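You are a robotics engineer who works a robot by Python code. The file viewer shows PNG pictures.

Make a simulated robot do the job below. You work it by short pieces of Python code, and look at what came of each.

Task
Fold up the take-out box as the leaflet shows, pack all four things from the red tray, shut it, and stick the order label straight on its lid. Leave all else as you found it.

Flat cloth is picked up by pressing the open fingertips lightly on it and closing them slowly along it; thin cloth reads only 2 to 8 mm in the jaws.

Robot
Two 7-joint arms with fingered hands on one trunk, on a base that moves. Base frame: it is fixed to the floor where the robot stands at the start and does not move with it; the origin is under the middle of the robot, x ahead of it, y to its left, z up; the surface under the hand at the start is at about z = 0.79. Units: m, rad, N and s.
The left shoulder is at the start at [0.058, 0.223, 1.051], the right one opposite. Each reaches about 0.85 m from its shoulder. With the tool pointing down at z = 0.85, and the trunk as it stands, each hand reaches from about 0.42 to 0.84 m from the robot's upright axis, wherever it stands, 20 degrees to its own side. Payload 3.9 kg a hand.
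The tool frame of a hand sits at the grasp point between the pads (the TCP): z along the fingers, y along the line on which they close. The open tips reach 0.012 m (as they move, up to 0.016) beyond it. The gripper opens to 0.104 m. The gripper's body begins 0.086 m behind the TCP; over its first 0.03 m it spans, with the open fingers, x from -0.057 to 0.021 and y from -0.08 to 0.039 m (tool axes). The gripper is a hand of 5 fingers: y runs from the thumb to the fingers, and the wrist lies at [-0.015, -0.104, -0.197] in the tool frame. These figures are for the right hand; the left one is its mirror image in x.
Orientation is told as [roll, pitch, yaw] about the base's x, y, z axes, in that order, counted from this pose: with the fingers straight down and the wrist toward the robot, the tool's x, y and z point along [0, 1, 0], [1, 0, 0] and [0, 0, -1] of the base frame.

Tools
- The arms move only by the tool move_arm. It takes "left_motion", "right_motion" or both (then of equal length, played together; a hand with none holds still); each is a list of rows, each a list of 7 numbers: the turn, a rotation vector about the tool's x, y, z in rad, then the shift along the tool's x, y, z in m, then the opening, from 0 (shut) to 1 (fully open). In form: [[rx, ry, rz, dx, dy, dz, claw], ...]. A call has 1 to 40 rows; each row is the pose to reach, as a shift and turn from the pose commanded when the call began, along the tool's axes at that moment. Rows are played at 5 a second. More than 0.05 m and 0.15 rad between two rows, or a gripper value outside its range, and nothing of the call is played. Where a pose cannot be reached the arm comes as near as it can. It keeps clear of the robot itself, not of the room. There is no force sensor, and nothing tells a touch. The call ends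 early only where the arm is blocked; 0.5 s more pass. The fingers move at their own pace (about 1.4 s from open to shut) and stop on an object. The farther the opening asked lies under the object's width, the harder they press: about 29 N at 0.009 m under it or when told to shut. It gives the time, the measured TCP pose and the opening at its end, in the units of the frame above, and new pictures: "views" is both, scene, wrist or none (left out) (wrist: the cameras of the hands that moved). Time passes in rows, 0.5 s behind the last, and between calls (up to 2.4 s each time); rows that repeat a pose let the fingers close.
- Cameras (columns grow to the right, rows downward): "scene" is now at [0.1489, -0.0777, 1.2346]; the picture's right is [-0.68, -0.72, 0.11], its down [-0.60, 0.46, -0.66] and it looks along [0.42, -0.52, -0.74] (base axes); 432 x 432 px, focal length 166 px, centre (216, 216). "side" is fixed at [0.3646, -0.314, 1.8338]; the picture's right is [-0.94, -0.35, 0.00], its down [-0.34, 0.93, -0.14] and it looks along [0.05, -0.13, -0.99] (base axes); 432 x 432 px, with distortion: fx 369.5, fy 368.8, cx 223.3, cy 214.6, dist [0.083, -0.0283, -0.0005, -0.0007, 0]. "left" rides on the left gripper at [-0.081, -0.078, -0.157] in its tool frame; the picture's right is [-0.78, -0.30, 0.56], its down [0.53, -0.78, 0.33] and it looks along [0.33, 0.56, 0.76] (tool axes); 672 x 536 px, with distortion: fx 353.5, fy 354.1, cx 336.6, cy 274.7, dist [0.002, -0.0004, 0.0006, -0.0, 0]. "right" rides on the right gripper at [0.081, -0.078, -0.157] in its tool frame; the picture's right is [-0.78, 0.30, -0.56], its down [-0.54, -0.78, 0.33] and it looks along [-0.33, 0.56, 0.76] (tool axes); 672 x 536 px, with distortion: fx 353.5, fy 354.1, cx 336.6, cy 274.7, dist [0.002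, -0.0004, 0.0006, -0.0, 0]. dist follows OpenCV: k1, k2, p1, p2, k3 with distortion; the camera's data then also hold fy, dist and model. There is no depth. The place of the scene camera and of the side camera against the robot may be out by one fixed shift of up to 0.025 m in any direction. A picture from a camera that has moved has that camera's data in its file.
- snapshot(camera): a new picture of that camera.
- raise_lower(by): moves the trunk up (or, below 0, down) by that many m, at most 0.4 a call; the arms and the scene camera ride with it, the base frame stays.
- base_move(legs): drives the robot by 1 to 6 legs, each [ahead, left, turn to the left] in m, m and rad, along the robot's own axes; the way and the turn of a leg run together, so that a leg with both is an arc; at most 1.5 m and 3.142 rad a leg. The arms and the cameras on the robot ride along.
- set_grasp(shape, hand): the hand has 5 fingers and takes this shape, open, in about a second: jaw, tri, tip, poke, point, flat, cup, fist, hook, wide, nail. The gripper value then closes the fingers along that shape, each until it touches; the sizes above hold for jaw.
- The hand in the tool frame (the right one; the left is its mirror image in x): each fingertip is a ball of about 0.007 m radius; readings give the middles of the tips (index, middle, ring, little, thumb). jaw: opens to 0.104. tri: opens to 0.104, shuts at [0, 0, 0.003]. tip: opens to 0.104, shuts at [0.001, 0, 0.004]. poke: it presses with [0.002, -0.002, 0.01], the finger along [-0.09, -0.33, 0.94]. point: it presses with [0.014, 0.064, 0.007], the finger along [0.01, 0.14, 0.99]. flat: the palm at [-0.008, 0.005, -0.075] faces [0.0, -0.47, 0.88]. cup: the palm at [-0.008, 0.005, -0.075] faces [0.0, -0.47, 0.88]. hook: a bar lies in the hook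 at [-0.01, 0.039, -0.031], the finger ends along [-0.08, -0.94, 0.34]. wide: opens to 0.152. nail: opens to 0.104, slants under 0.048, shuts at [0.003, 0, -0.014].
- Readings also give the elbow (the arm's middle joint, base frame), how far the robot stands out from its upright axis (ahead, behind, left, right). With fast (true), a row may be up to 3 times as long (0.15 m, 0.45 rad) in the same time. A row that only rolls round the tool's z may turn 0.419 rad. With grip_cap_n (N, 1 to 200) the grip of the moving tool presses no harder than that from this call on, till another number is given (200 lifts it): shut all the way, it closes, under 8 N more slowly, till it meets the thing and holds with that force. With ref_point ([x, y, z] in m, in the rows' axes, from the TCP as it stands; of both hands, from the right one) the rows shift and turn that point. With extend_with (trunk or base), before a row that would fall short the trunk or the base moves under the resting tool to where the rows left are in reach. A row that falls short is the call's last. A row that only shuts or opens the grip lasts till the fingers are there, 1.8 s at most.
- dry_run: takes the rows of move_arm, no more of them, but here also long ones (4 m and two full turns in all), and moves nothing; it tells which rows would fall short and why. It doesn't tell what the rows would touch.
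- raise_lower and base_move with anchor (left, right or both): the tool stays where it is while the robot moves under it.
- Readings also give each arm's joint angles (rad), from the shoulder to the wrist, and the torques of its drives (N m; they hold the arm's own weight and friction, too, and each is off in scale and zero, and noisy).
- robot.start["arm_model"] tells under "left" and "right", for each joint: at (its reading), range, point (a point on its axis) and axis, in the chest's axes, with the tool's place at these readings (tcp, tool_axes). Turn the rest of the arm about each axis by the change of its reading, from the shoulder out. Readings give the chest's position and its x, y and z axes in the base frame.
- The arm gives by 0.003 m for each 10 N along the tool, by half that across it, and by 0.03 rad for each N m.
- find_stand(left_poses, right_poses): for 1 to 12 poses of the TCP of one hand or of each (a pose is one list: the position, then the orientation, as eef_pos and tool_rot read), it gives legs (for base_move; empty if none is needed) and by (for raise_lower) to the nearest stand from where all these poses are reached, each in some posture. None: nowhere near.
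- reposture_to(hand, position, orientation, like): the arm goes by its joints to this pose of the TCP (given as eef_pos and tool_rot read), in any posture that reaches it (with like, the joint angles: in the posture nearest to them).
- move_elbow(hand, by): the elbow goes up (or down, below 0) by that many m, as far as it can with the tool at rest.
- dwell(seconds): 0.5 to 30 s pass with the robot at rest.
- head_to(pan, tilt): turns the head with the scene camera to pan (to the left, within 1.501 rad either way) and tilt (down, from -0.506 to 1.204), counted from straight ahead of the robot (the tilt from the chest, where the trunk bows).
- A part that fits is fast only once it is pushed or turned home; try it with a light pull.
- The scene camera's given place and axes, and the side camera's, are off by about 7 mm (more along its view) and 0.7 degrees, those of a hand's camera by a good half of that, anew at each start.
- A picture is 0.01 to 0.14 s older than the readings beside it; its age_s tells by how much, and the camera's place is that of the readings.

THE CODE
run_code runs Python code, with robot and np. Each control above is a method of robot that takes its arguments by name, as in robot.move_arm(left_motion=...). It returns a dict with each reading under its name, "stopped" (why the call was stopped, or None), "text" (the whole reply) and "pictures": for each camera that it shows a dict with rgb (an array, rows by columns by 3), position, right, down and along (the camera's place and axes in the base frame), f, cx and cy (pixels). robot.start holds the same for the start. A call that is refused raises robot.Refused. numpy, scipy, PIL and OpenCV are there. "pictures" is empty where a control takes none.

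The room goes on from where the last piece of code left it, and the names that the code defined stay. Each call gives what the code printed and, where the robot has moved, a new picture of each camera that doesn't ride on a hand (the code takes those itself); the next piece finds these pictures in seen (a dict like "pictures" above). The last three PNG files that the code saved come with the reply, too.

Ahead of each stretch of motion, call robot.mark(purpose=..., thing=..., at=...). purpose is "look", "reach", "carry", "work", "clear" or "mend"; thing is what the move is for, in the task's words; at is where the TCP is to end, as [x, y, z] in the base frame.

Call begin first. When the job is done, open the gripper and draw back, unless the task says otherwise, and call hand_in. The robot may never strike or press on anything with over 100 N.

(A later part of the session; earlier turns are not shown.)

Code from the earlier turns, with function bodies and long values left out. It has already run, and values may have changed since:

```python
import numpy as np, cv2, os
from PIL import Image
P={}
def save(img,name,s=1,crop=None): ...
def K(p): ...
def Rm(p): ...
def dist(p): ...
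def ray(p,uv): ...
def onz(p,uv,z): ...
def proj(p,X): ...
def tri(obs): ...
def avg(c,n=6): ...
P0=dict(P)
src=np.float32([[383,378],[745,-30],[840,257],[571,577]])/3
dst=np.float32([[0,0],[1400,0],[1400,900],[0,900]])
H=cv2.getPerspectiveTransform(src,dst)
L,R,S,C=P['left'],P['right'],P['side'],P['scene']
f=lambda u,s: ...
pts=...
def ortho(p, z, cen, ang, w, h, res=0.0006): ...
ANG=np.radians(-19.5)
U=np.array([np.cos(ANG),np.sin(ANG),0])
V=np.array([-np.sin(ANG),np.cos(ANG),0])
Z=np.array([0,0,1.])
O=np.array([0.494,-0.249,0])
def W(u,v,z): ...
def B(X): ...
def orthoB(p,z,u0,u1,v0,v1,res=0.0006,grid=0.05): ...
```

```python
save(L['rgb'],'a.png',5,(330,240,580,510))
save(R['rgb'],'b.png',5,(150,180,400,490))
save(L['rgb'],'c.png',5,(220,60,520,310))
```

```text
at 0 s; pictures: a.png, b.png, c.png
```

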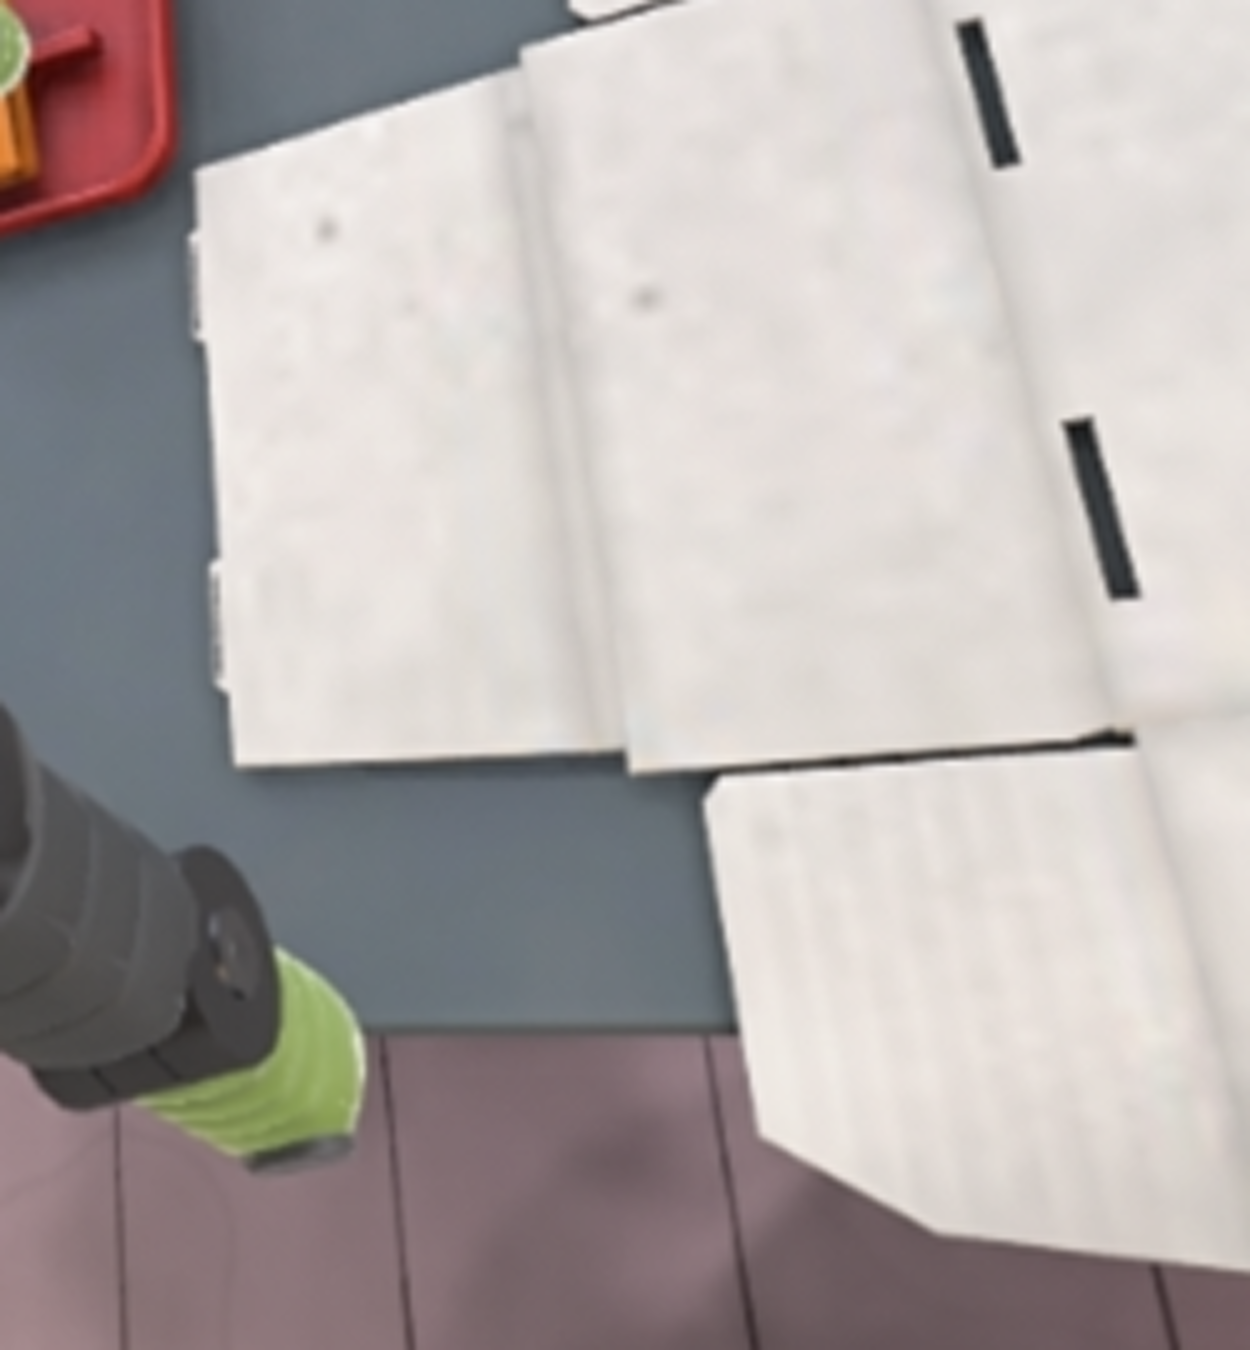

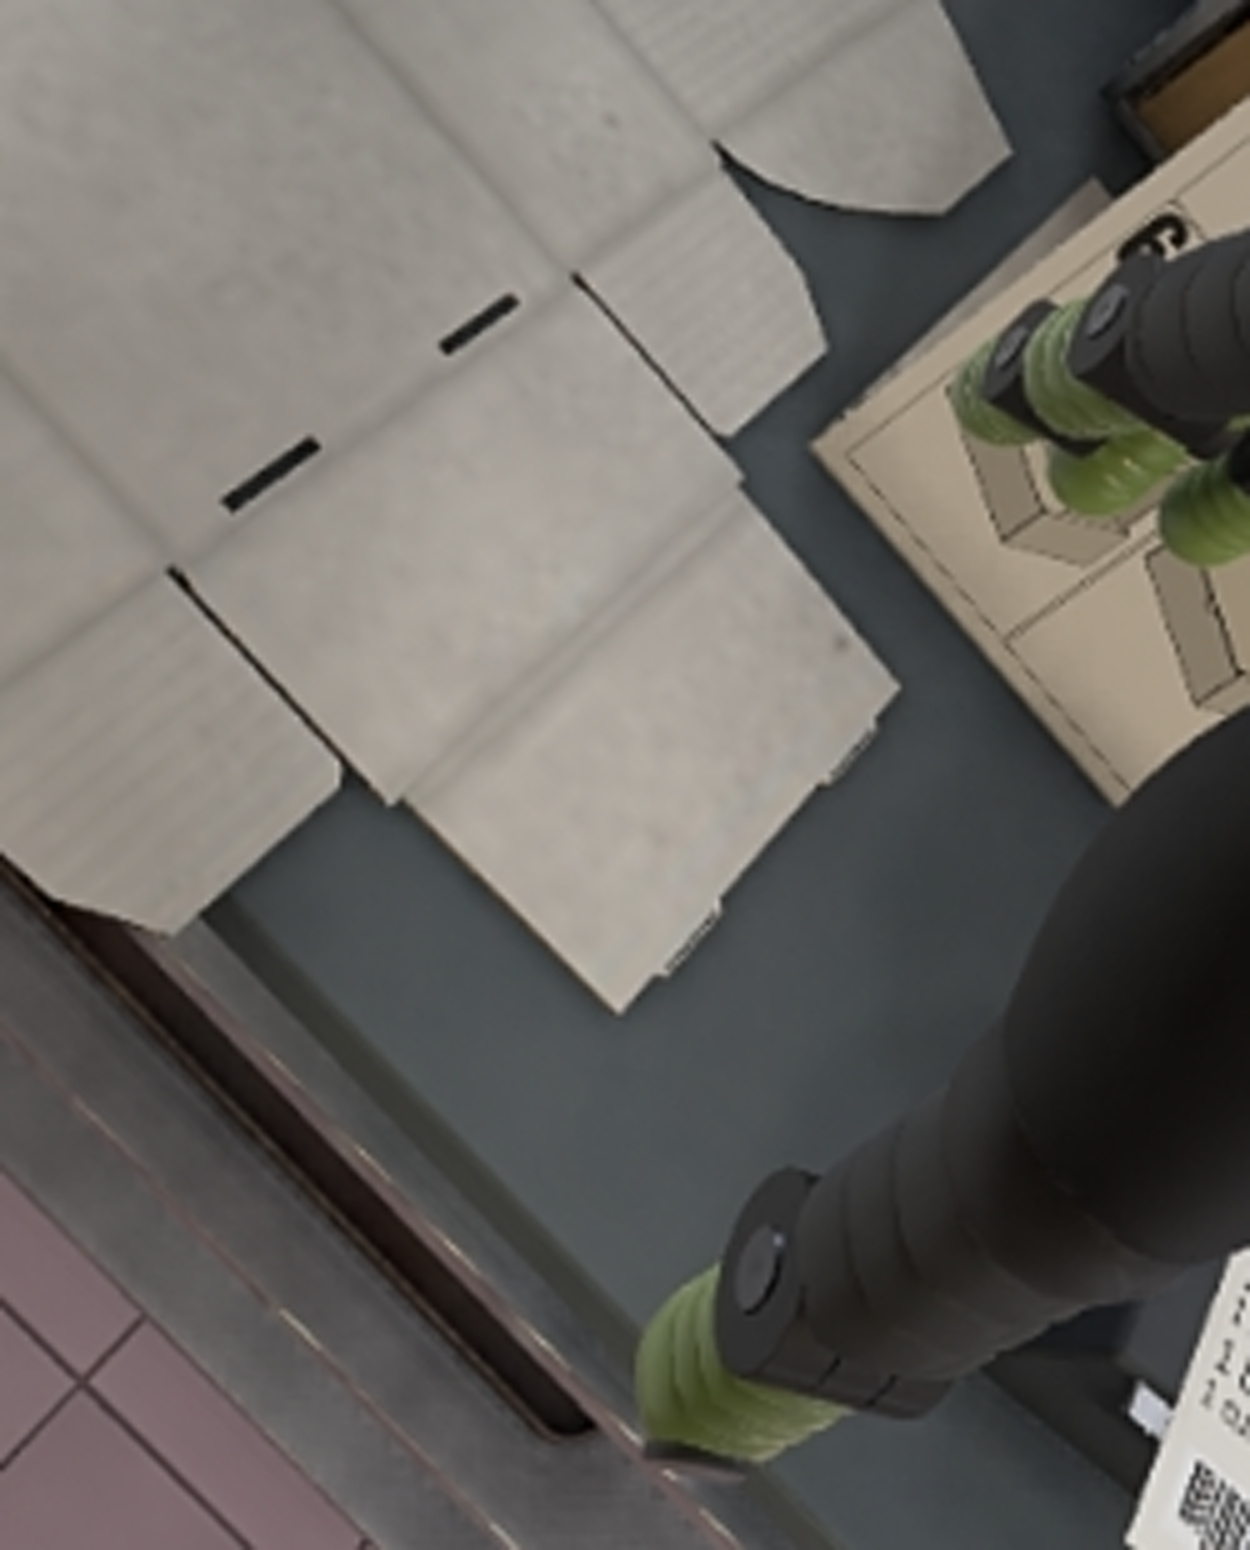

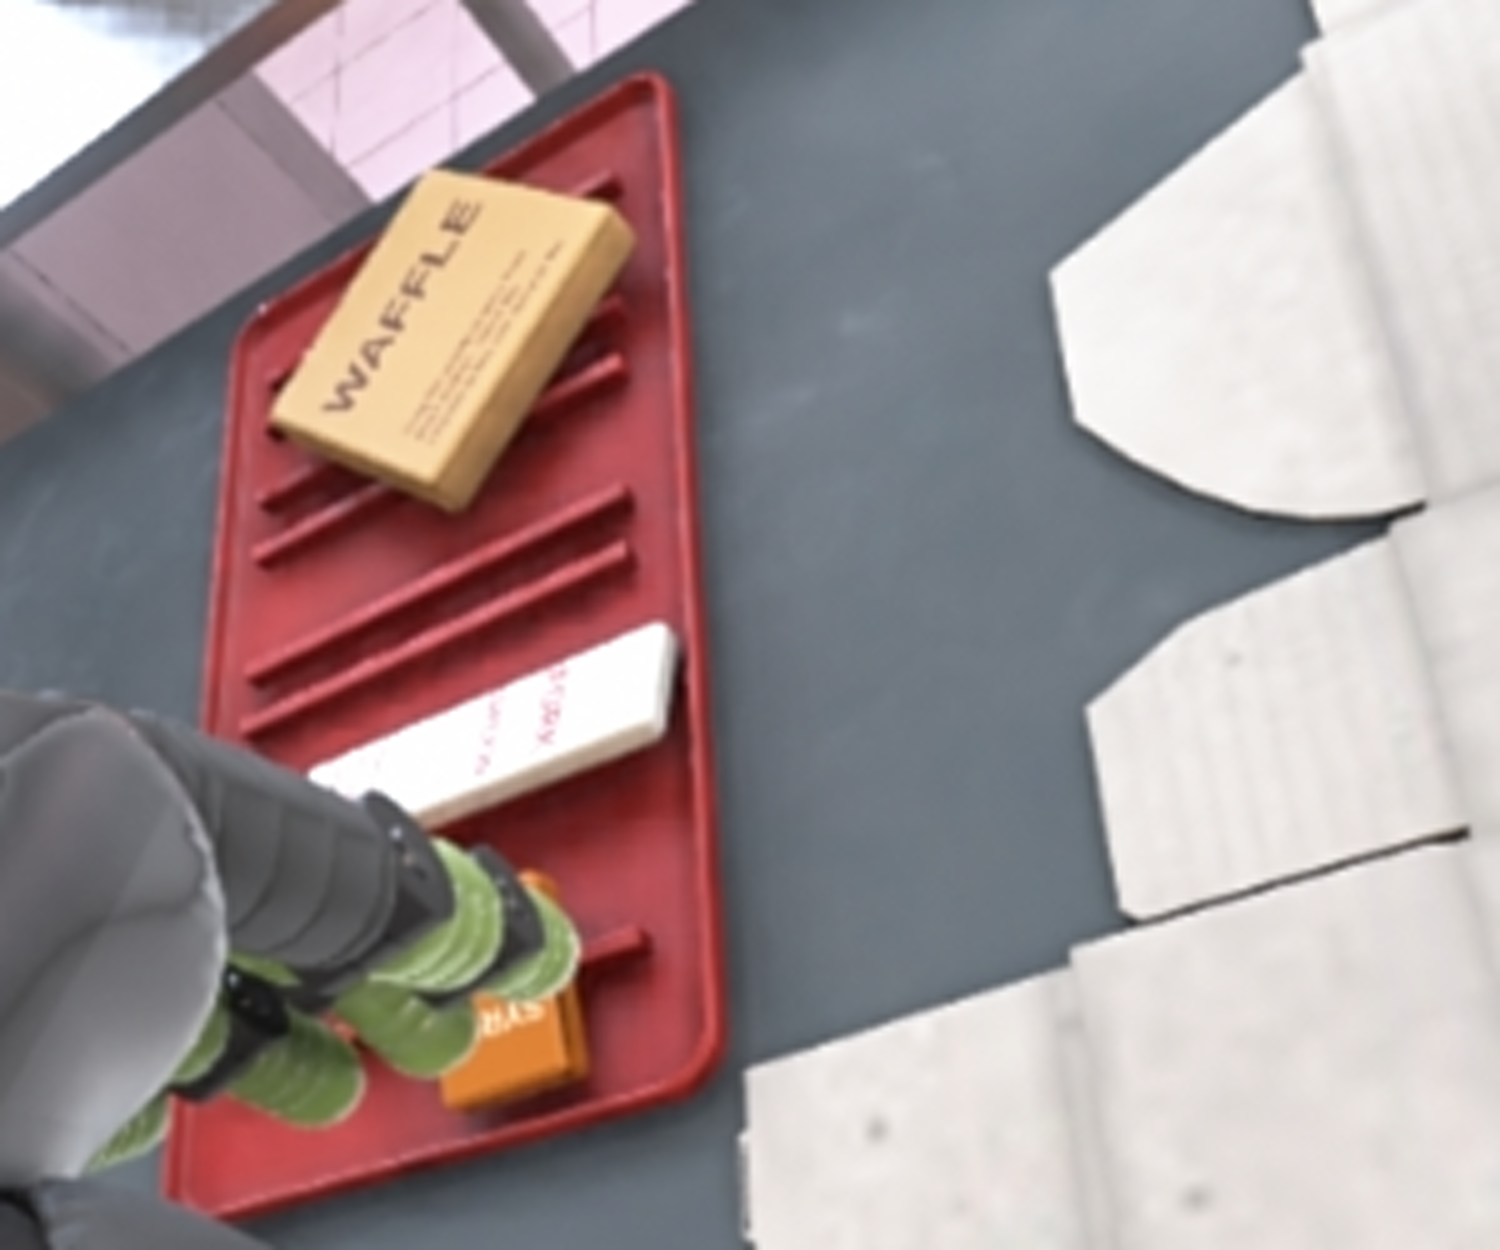

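```python
from scipy.optimize import least_squares
from scipy.spatial.transform import Rotation as Rot
def o2px(p,ji): return proj(p,W(0.4-ji[1]*0.0005,0.35-ji[0]*0.0005,0.787))[0]
fS=dict(lidL=(492,206),lidR=(915,202),fLf=(356,267),fLn=(356,365),fRf=(1053,259),fRn=(1053,358),beL=(340,526),beR=(1072,518),soLf=(317,645),soLn=(321,942),soRf=(1096,637),soRn=(1099,935),inLf=(156,661),inRf=(1259,649),sLB=(485,714),sLF=(486,869),sRB=(927,711),sRF=(928,865),notch=(710,1071),fwL=(483,1092),fwR=(938,1088),feR=(1074,1052),d1=(219,706),d2=(352,767),d3=(599,281),d4=(697,259),d5=(814,297),d6=(769,81),d7=(871,539),d8=(607,550),d9=(1212,662))
fL=dict(lidL=(486,190),fLf=(346,254),fLn=(346,356),beL=(328,523),soLf=(304,645),soLn=(304,953),inLf=(136,659),sLB=(478,718),sLF=(478,878),fwL=(471,1109),d1=(202,707),d2=(340,771),d3=(600,269),d4=(701,247),d8=(606,549))
fR=dict(lidL=(481,210),lidR=(912,208),fLf=(346,273),fLn=(346,371),fRf=(1048,268),fRn=(1048,368),beL=(330,535),beR=(1067,532),soLf=(307,653),soRf=(1092,649),soRn=(1094,950),inLf=(143,668),inRf=(1256,661),sLB=(476,724),sLF=(477,880),sRB=(922,721),sRF=(923,878),notch=(701,1084),fwR=(933,1104),feR=(1070,1067),d1=(207,714),d2=(341,776),d3=(592,287),d4=(690,265),d5=(808,304),d6=(765,87),d7=(866,548),d8=(599,557),d9=(1208,674))
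def corr(p,c):
    q=dict(p); M=Rm(p); M2=Rot.from_rotvec(c[3:]).as_matrix()@M
    q['right'],q['down'],q['along']=M2; q['position']=np.array(p['position'])+c[:3]@M
    return q
cams=[(S,fS,0.012,0.012),(L,fL,0.003,0.005),(R,fR,0.003,0.005)]
names=list(fS)
obs=[{k:o2px(p,v) for k,v in ff.items()} for p,ff,_,_ in cams]
X0=np.array([W(0.4-fS[k][1]*0.0005,0.35-fS[k][0]*0.0005,0.787) for k in names])
def res(x):
    r=[];X=x[18:].reshape(-1,3)
    for i,(p,ff,sp,sr) in enumerate(cams):
        c=x[6*i:6*i+6]; q=corr(p,c)
        idx=[names.index(k) for k in obs[i]]
        r+=list(((proj(q,X[idx])-np.array(list(obs[i].values())))/0.4).ravel())
        r+=list(c[:3]/sp)+list(c[3:]/sr)
    zz=[X[names.index(k),2] for k in ['sLB','sLF','sRB','sRF','d8','d7']]
    r+=list((zz-np.mean(zz))/0.0005)
    return np.array(r)
s=least_squares(res,np.r_[np.zeros(18),X0.ravel()])
print(s.cost,np.round(s.x[:18].reshape(3,6),4))
for k,X in zip(names,s.x[18:].reshape(-1,3)): print(k,np.round(B(X),4))
```

```text
5.504027718229724 [[ 0.0041  0.0007 -0.0019  0.0074 -0.0001 -0.0034]
 [ 0.0029  0.0008  0.0017  0.0022 -0.0003  0.0014]
 [ 0.001  -0.0023 -0.0023 -0.0007  0.0003 -0.0022]]
lidL [0.285  0.1056 0.7999]
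lidR [ 0.2862 -0.1051  0.7991]
fLf [0.2554 0.1726 0.799 ]
fLn [0.207  0.1726 0.799 ]
fRf [ 0.258  -0.1723  0.7979]
fRn [ 0.2092 -0.1722  0.7975]
beL [0.1274 0.1812 0.7983]
beR [ 0.1306 -0.1815  0.7949]
soLf [0.069  0.1925 0.7984]
soLn [-0.0785  0.1925  0.7971]
soRf [ 0.0712 -0.1935  0.797 ]
soRn [-0.0764 -0.1945  0.7952]
inLf [0.0614 0.2723 0.7995]
inRf [ 0.0649 -0.2742  0.7973]
sLB [0.034  0.1091 0.7988]
sLF [-0.0425  0.1089  0.7987]
sRB [ 0.0348 -0.1099  0.7988]
sRF [-0.0421 -0.1103  0.7987]
notch [-0.1432 -0.0015  0.7994]
fwL [-0.1537  0.1123  0.794 ]
fwR [-0.1521 -0.1146  0.7939]
feR [-0.1344 -0.1824  0.796 ]
d1 [0.0387 0.241  0.7993]
d2 [0.0082 0.1749 0.7996]
d3 [0.2475 0.0514 0.7999]
d4 [0.2581 0.0033 0.8   ]
d5 [ 0.2395 -0.0543  0.799 ]
d6 [ 0.3466 -0.033   0.7985]
d7 [ 0.1198 -0.0825  0.7988]
d8 [0.115  0.0481 0.799 ]
d9 [ 0.0586 -0.2506  0.7972]
at 0 s; pictures: none, as the robot has not moved
```

```python
R0=np.array([[0,1,0],[1,0,0],[0,0,-1.]]).T
def rpy2R(r): return Rot.from_euler('xyz',r).as_matrix()@R0
def R2rpy(Rr): return Rot.from_matrix(Rr@R0.T).as_euler('xyz')
st=robot.start
def pose(h,r=None):
    r=r or last
    return np.array(r[h+'_eef_pos']),rpy2R(r[h+'_tool_rot'])
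last=st
def planeview(p,o,ex,ey,x0,x1,y0,y1,res=0.0003,grid=0.02):
    h=int((y1-y0)/res); w=int((x1-x0)/res)
    jj,ii=np.meshgrid(np.arange(w),np.arange(h))
    X=o+(x0+jj*res)[...,None]*ex+(y0+ii*res)[...,None]*ey
    uv=proj(p,X.reshape(-1,3)).reshape(h,w,2).astype(np.float32)
    c=(X-np.array(p['position']))@np.array(p['along']); uv[c<0.02]=-10
    im=cv2.remap(p['rgb'],uv[...,0],uv[...,1],cv2.INTER_CUBIC).copy()
    for y in np.arange(np.ceil(y0/grid)*grid,y1,grid):
        i=int(round((y-y0)/res)); cv2.putText(im,'%.2f'%y,(2,i),0,0.45,(255,255,0),1)
        for x in np.arange(np.ceil(x0/grid)*grid,x1,grid):
            cv2.drawMarker(im,(int(round((x-x0)/res)),i),(255,0,255),0,7,1)
    for x in np.arange(np.ceil(x0/grid)*grid,x1,grid):
        cv2.putText(im,'%.2f'%x,(int(round((x-x0)/res))-15,12),0,0.45,(255,255,0),1)
    return im
p,Rr=pose('right')
Image.fromarray(planeview(C,p,Rr[:,1],Rr[:,2],-0.2,0.1,-0.28,0.04)).save('a.png')
Image.fromarray(planeview(S,p-0.1*Rr[:,2],Rr[:,1],-Rr[:,0],-0.25,0.1,-0.16,0.1)).save('b.png')
# arm model
AM=st['arm_model']
def chest(r=None):
    r=r or last
    return np.array(r['chest position']),np.array(r['chest axes']).T
def fk(h,q,ch=None):
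    m=AM[h]; Rc=np.eye(3); t=np.zeros(3); pts=[];axs=[]
    for i in range(7):
        a=np.array(m['axis'][i]);a/=np.linalg.norm(a);pt=np.array(m['point'][i])
        pts.append(Rc@pt+t);axs.append(Rc@a)
        Ri=Rot.from_rotvec(a*(q[i]-m['at'][i])).as_matrix()
        t=t+Rc@(pt-Ri@pt); Rc=Rc@Ri
    pos=Rc@np.array(m['tcp'])+t; Rt=Rc@np.array(m['tool_axes']).T
    cp,cR=ch or chest()
    return cp+cR@pos,cR@Rt,cp+np.array(pts)@cR.T,np.array(axs)@cR.T
for h in ['left','right']:
    o=fk(h,st[h+'_joint angles']);print(o[0],np.round(o[1],3),np.round(o[2],3))
# obstacles
print('leaf BL',B(tri([(S,f((571,577),3)),(C,f((628,566),3)),(R,f((469,404),1.5))])[0]))
print('leaf TL',B(tri([(S,f((383,378),3)),(C,f((593,314),3))])[0]))
print('label',[np.round(B(tri([(S,f(a,3)),(C,f(b,3))])[0]),3) for a,b in [((786,436),(806,531)),((831,369),(845,519)),((936,431),(909,567)),((893,500),(871,584))]])
print('table corner',B(onz(S,f((1110,278),3),0.79)))
print('robot',B([0,0,0]))
```

```text
[ 0.50177809 -0.03579669  0.98369124] [[-0.003  1.    -0.002]
 [ 1.     0.003 -0.   ]
 [-0.    -0.002 -1.   ]] [[ 0.058  0.155  1.051]
 [ 0.058  0.224  1.051]
 [ 0.155  0.234  1.04 ]
 [ 0.385  0.239  1.026]
 [ 0.402  0.155  1.076]
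 [ 0.398 -0.021  1.181]
 [ 0.431 -0.021  1.137]]
[ 0.28967248 -0.39933985  1.08239759] [[ 0.001  1.    -0.   ]
 [ 1.    -0.001 -0.002]
 [-0.002 -0.    -1.   ]] [[ 0.058 -0.152  1.051]
 [ 0.058 -0.222  1.051]
 [ 0.005 -0.293  1.093]
 [-0.104 -0.464  1.203]
 [-0.011 -0.458  1.237]
 [ 0.185 -0.414  1.28 ]
 [ 0.218 -0.414  1.236]]
leaf BL [ 0.11155595 -0.20330566  0.78329145]
leaf TL [ 0.26064791 -0.19796176  1.05083277]
label [array([ 0.031, -0.421,  0.863]), array([ 0.039, -0.495,  0.864]), array([-0.072, -0.513,  0.862]), array([-0.082, -0.439,  0.859])]
table corner [[-0.10432068 -0.77020453  0.79      ]]
robot [-0.5487828   0.06981714  0.        ]
at 0 s; pictures: a.png, b.png
```

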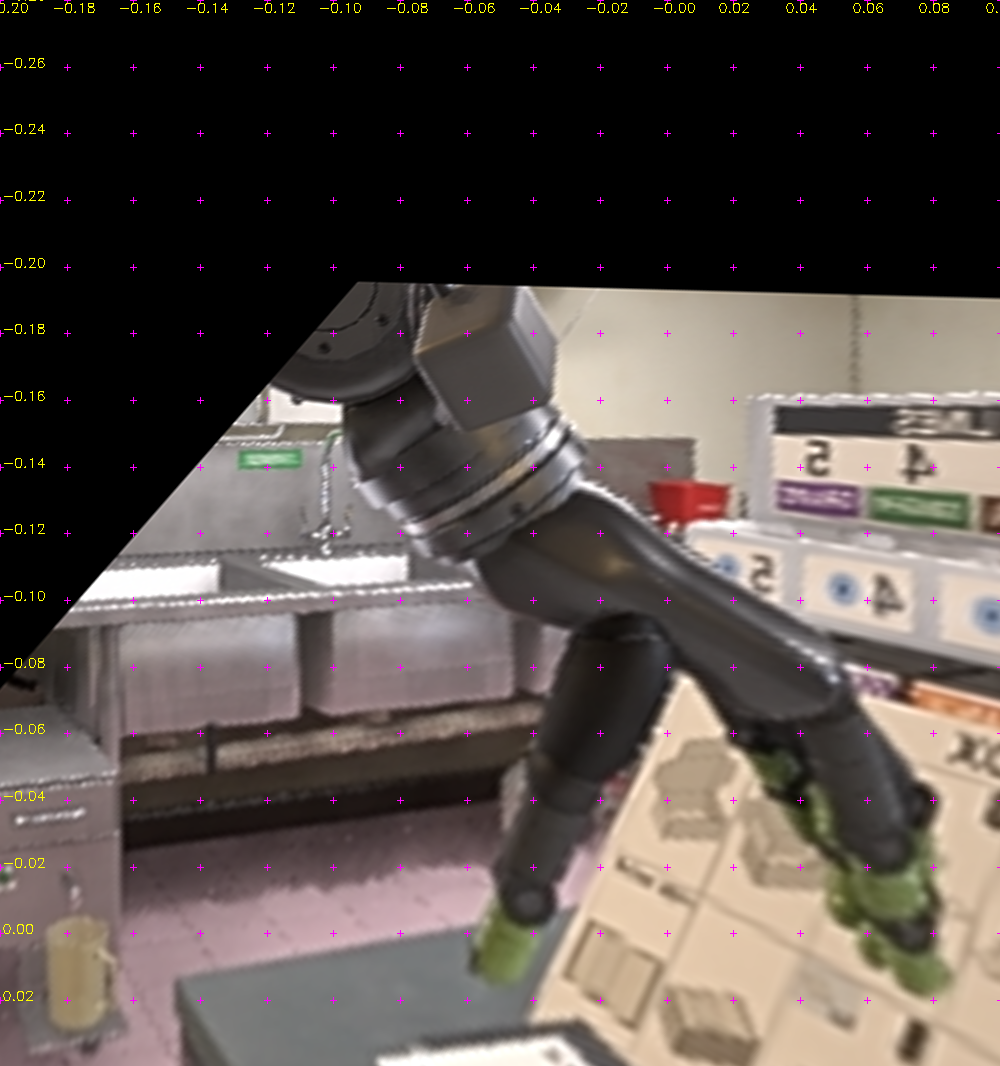

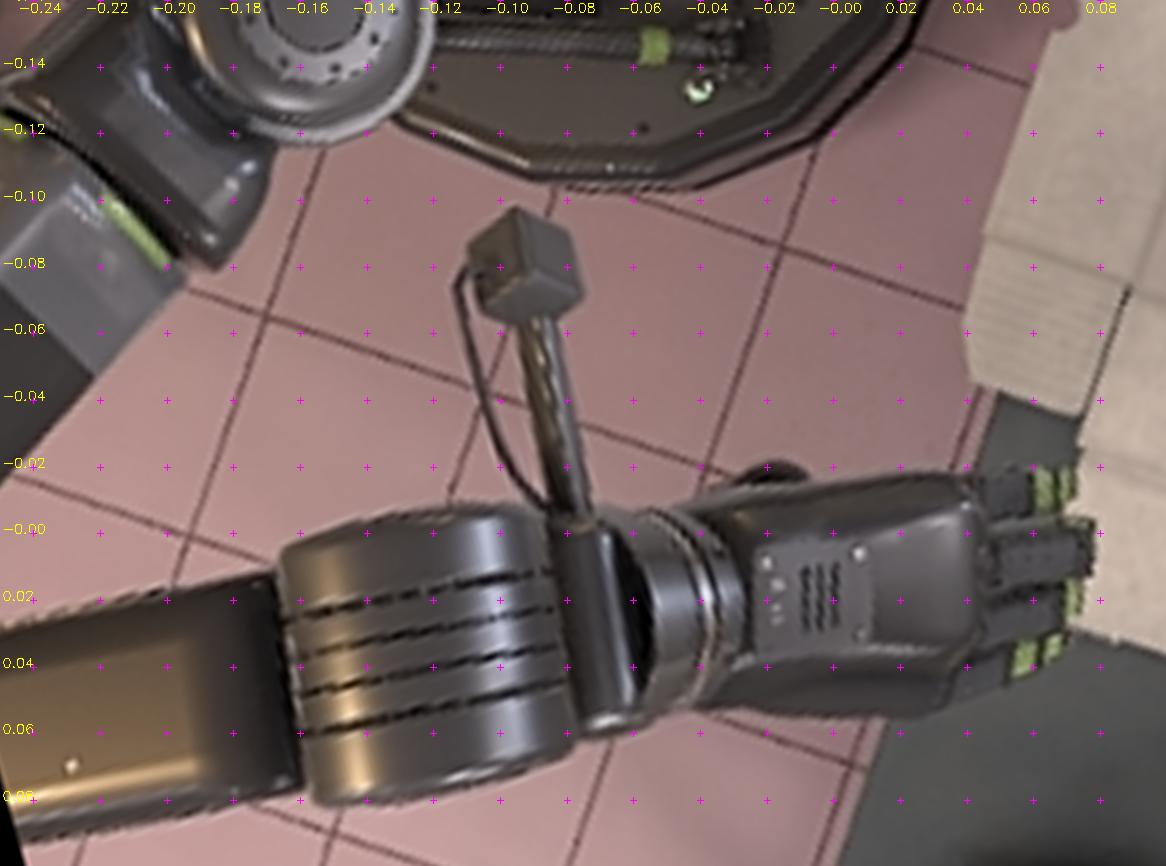

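```python
from scipy.spatial.transform import Slerp
RB=np.array([U,V,Z]).T   # box frame axes in base frame
def Rx(a): return Rot.from_rotvec([np.radians(a),0,0]).as_matrix()
def Ry(a): return Rot.from_rotvec([0,np.radians(a),0]).as_matrix()
def Rz(a): return Rot.from_rotvec([0,0,np.radians(a)]).as_matrix()
def TR(yaw=0,pitch=0,roll=0):   # table frame; pitch>0: fingers point ahead
    return Rz(yaw)@Rx(roll)@Ry(-pitch)@R0
def poseB(h,r=None):
    p,Rr=pose(h,r); return B(p),RB.T@Rr
CMD={}; CLAW={'left':1.0,'right':1.0}; LOG=[]
def sync(hs=('left','right')):
    for h in hs: CMD[h]=poseB(h)
def shot(c,n=3):
    p=avg(c,n); LOG.append((c,p)); return p
def status(r=None):
    r=r or last
    print('t',r['time'],'stopped',r['stopped'])
    for h in ['left','right']:
        p,Rr=poseB(h,r)
        print(h,'pos',np.round(p,4),'err',np.round((p-CMD[h][0])*1000,1),'rot err',np.round(np.degrees(Rot.from_matrix(Rr@CMD[h][1].T).as_rotvec()),1),'w',r[h+'_width'],'elbow',np.round(B(r[h+'_elbow']),2),'\n    q',r[h+'_joint angles'],'tau',r[h+'_joint torques'])
def tips(h,r=None):
    r=r or last; p,Rr=poseB(h,r); return p+np.array(r[h+'_fingertips'])@Rr.T
for c in P0: LOG.append((c,P0[c]))
robot.mark(purpose='reach',thing='take-out box',at=[0.44,-0.25,0.98])
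last=robot.base_move(legs=[[-0.008,-0.05,-0.34]])
print(last['text'])
last=robot.head_to(pan=0.0,tilt=0.65)
sync(); status()
print(B([*last['robot x, y, heading'][:2],0]))
for c in P: P[c]=shot(c)
save(P['left']['rgb'],'a.png',1.5);save(P['right']['rgb'],'b.png',1.5)
```

```text
time: 1.9
left_eef_pos: [0.4425, -0.2521, 0.9822]
left_tool_rot: [0.004, 0.002, -0.338]
left_width: 0.1036
left_shape: jaw
left_fingertips: [[-0.0057, 0.058, 0.0027], [0.0107, 0.0594, 0.0037], [0.0282, 0.0604, 0.0007], [0.0425, 0.0568, -0.0195], [-0.0003, -0.0593, 0.0023]]
left_joint angles: [1.634, 0.096, -1.03, 1.733, 0.819, -2.011, 1.248]
left_joint torques: [15.83, -0.47, 5.75, 1.96, -0.89, 0.2, -0.13]
left_elbow: [0.4246, 0.0482, 1.0283]
right_eef_pos: [0.1233, -0.5245, 1.0793]
right_tool_rot: [0.002, 0.001, -0.337]
right_width: 0.1035
right_shape: jaw
right_fingertips: [[0.0066, 0.058, 0.0029], [-0.0108, 0.0589, 0.0037], [-0.0283, 0.0589, 0.0002], [-0.0429, 0.0577, -0.019], [0.0003, -0.0596, 0.0016]]
right_joint angles: [1.068, 2.332, -0.377, 2.19, 2.19, -1.152, 0.236]
right_joint torques: [-0.68, 8.35, 4.23, -3.15, -0.15, 1.12, 0.05]
right_elbow: [-0.2677, -0.4542, 1.2047]
trunk travel left (down, up): [-0.175, 0.216]
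robot x, y, heading: [-0.015, -0.0458, -0.335]
stands out: [0.578, 0.424, 0.301, 0.542]
chest position: [0.0004, -0.0568, 1.0563]
chest axes: [[0.9299, -0.3278, -0.1668], [0.3329, 0.943, 0.0022], [0.1566, -0.0576, 0.986]]
head pan, tilt: [-0.764, 0.723]
t 3.4 stopped None
left pos [-0.0475 -0.0197  0.9823] err [0. 0. 0.] rot err [0. 0. 0.] w 0.1036 elbow [-0.16  0.26  1.03] 
    q [1.634, 0.096, -1.03, 1.733, 0.819, -2.012, 1.248] tau [15.83, -1.36, 5.66, 1.68, -0.88, 0.15, -0.1]
right pos [-0.2572 -0.383   1.0794] err [0. 0. 0.] rot err [0. 0. 0.] w 0.1035 elbow [-0.65 -0.45  1.2 ] 
    q [1.068, 2.334, -0.377, 2.19, 2.19, -1.152, 0.236] tau [-0.78, 8.64, 4.2, -2.92, -0.18, 1.1, 0.01]
[-0.54763407  0.02163706  0.        ]
at 3 s; pictures: scene, side, a.png, b.png
```

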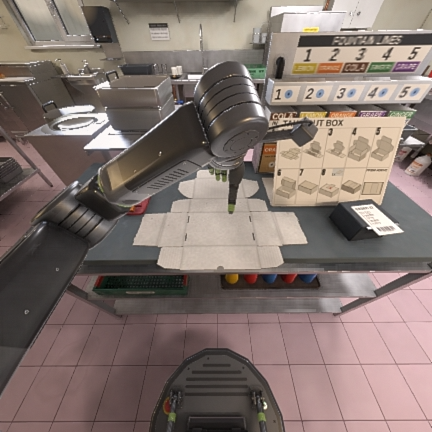

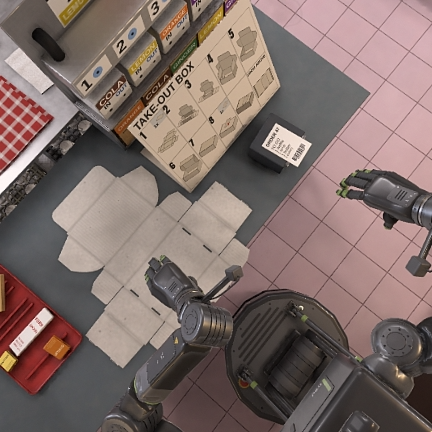

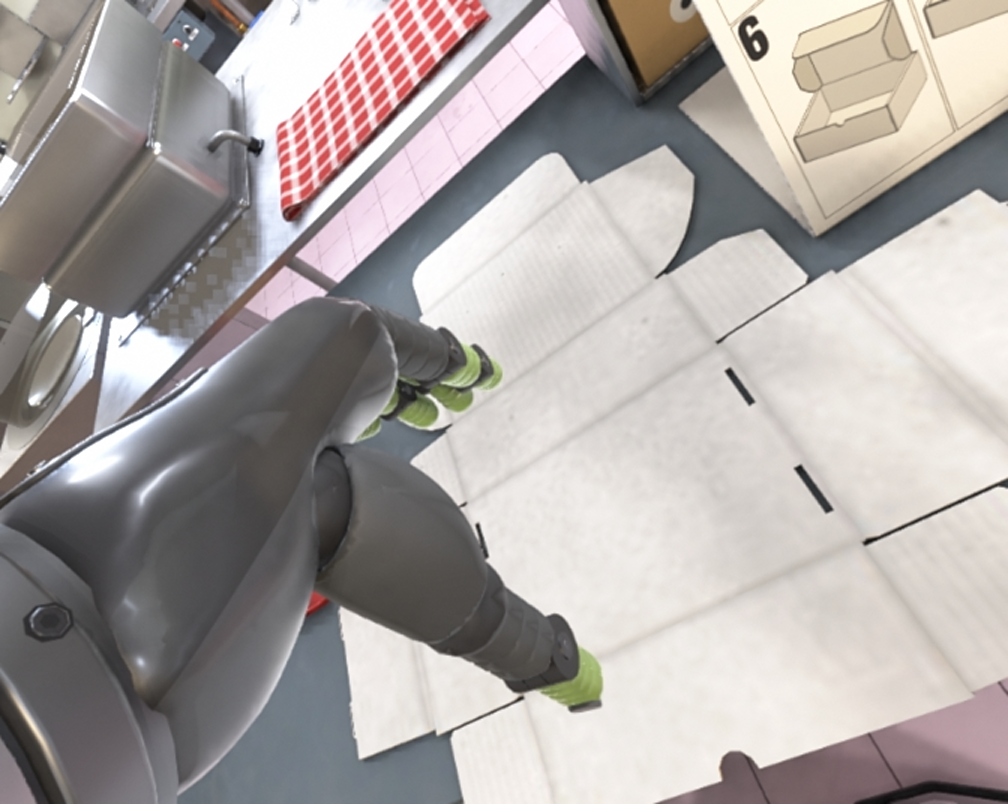

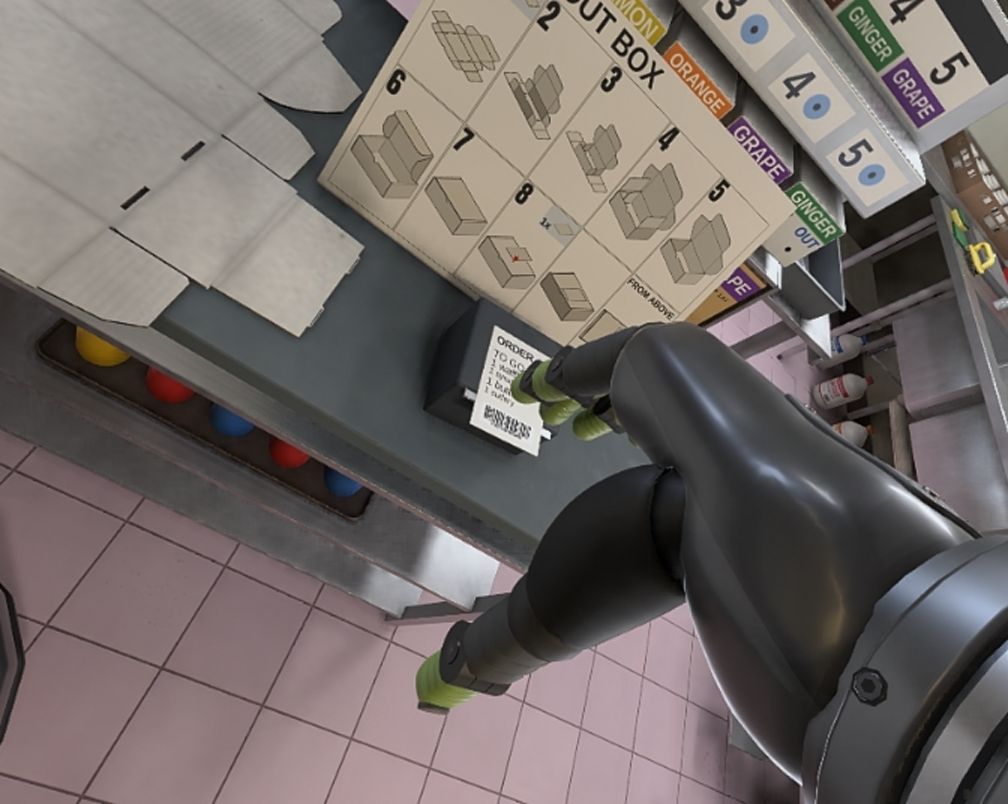

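```python
P1=dict(P)
R1=P['right']
# leaflet plane
BL=W(0.108,-0.203,0.79); ey=-(W(0.26,-0.203,1.05)-BL); ey/=np.linalg.norm(ey)
Image.fromarray(planeview(R1,BL,-V,ey,-0.01,0.43,-0.31,0.01,res=0.0003,grid=10)).save('a.png')
Image.fromarray(orthoB(P['left'],0.79,-0.2,0.4,-0.35,0.35,0.0005)).save('b.png')
Image.fromarray(orthoB(P['scene'],0.79,-0.2,0.4,-0.35,0.35,0.0005)).save('c.png')
```

```text
at 3 s; pictures: a.png, b.png, c.png
```

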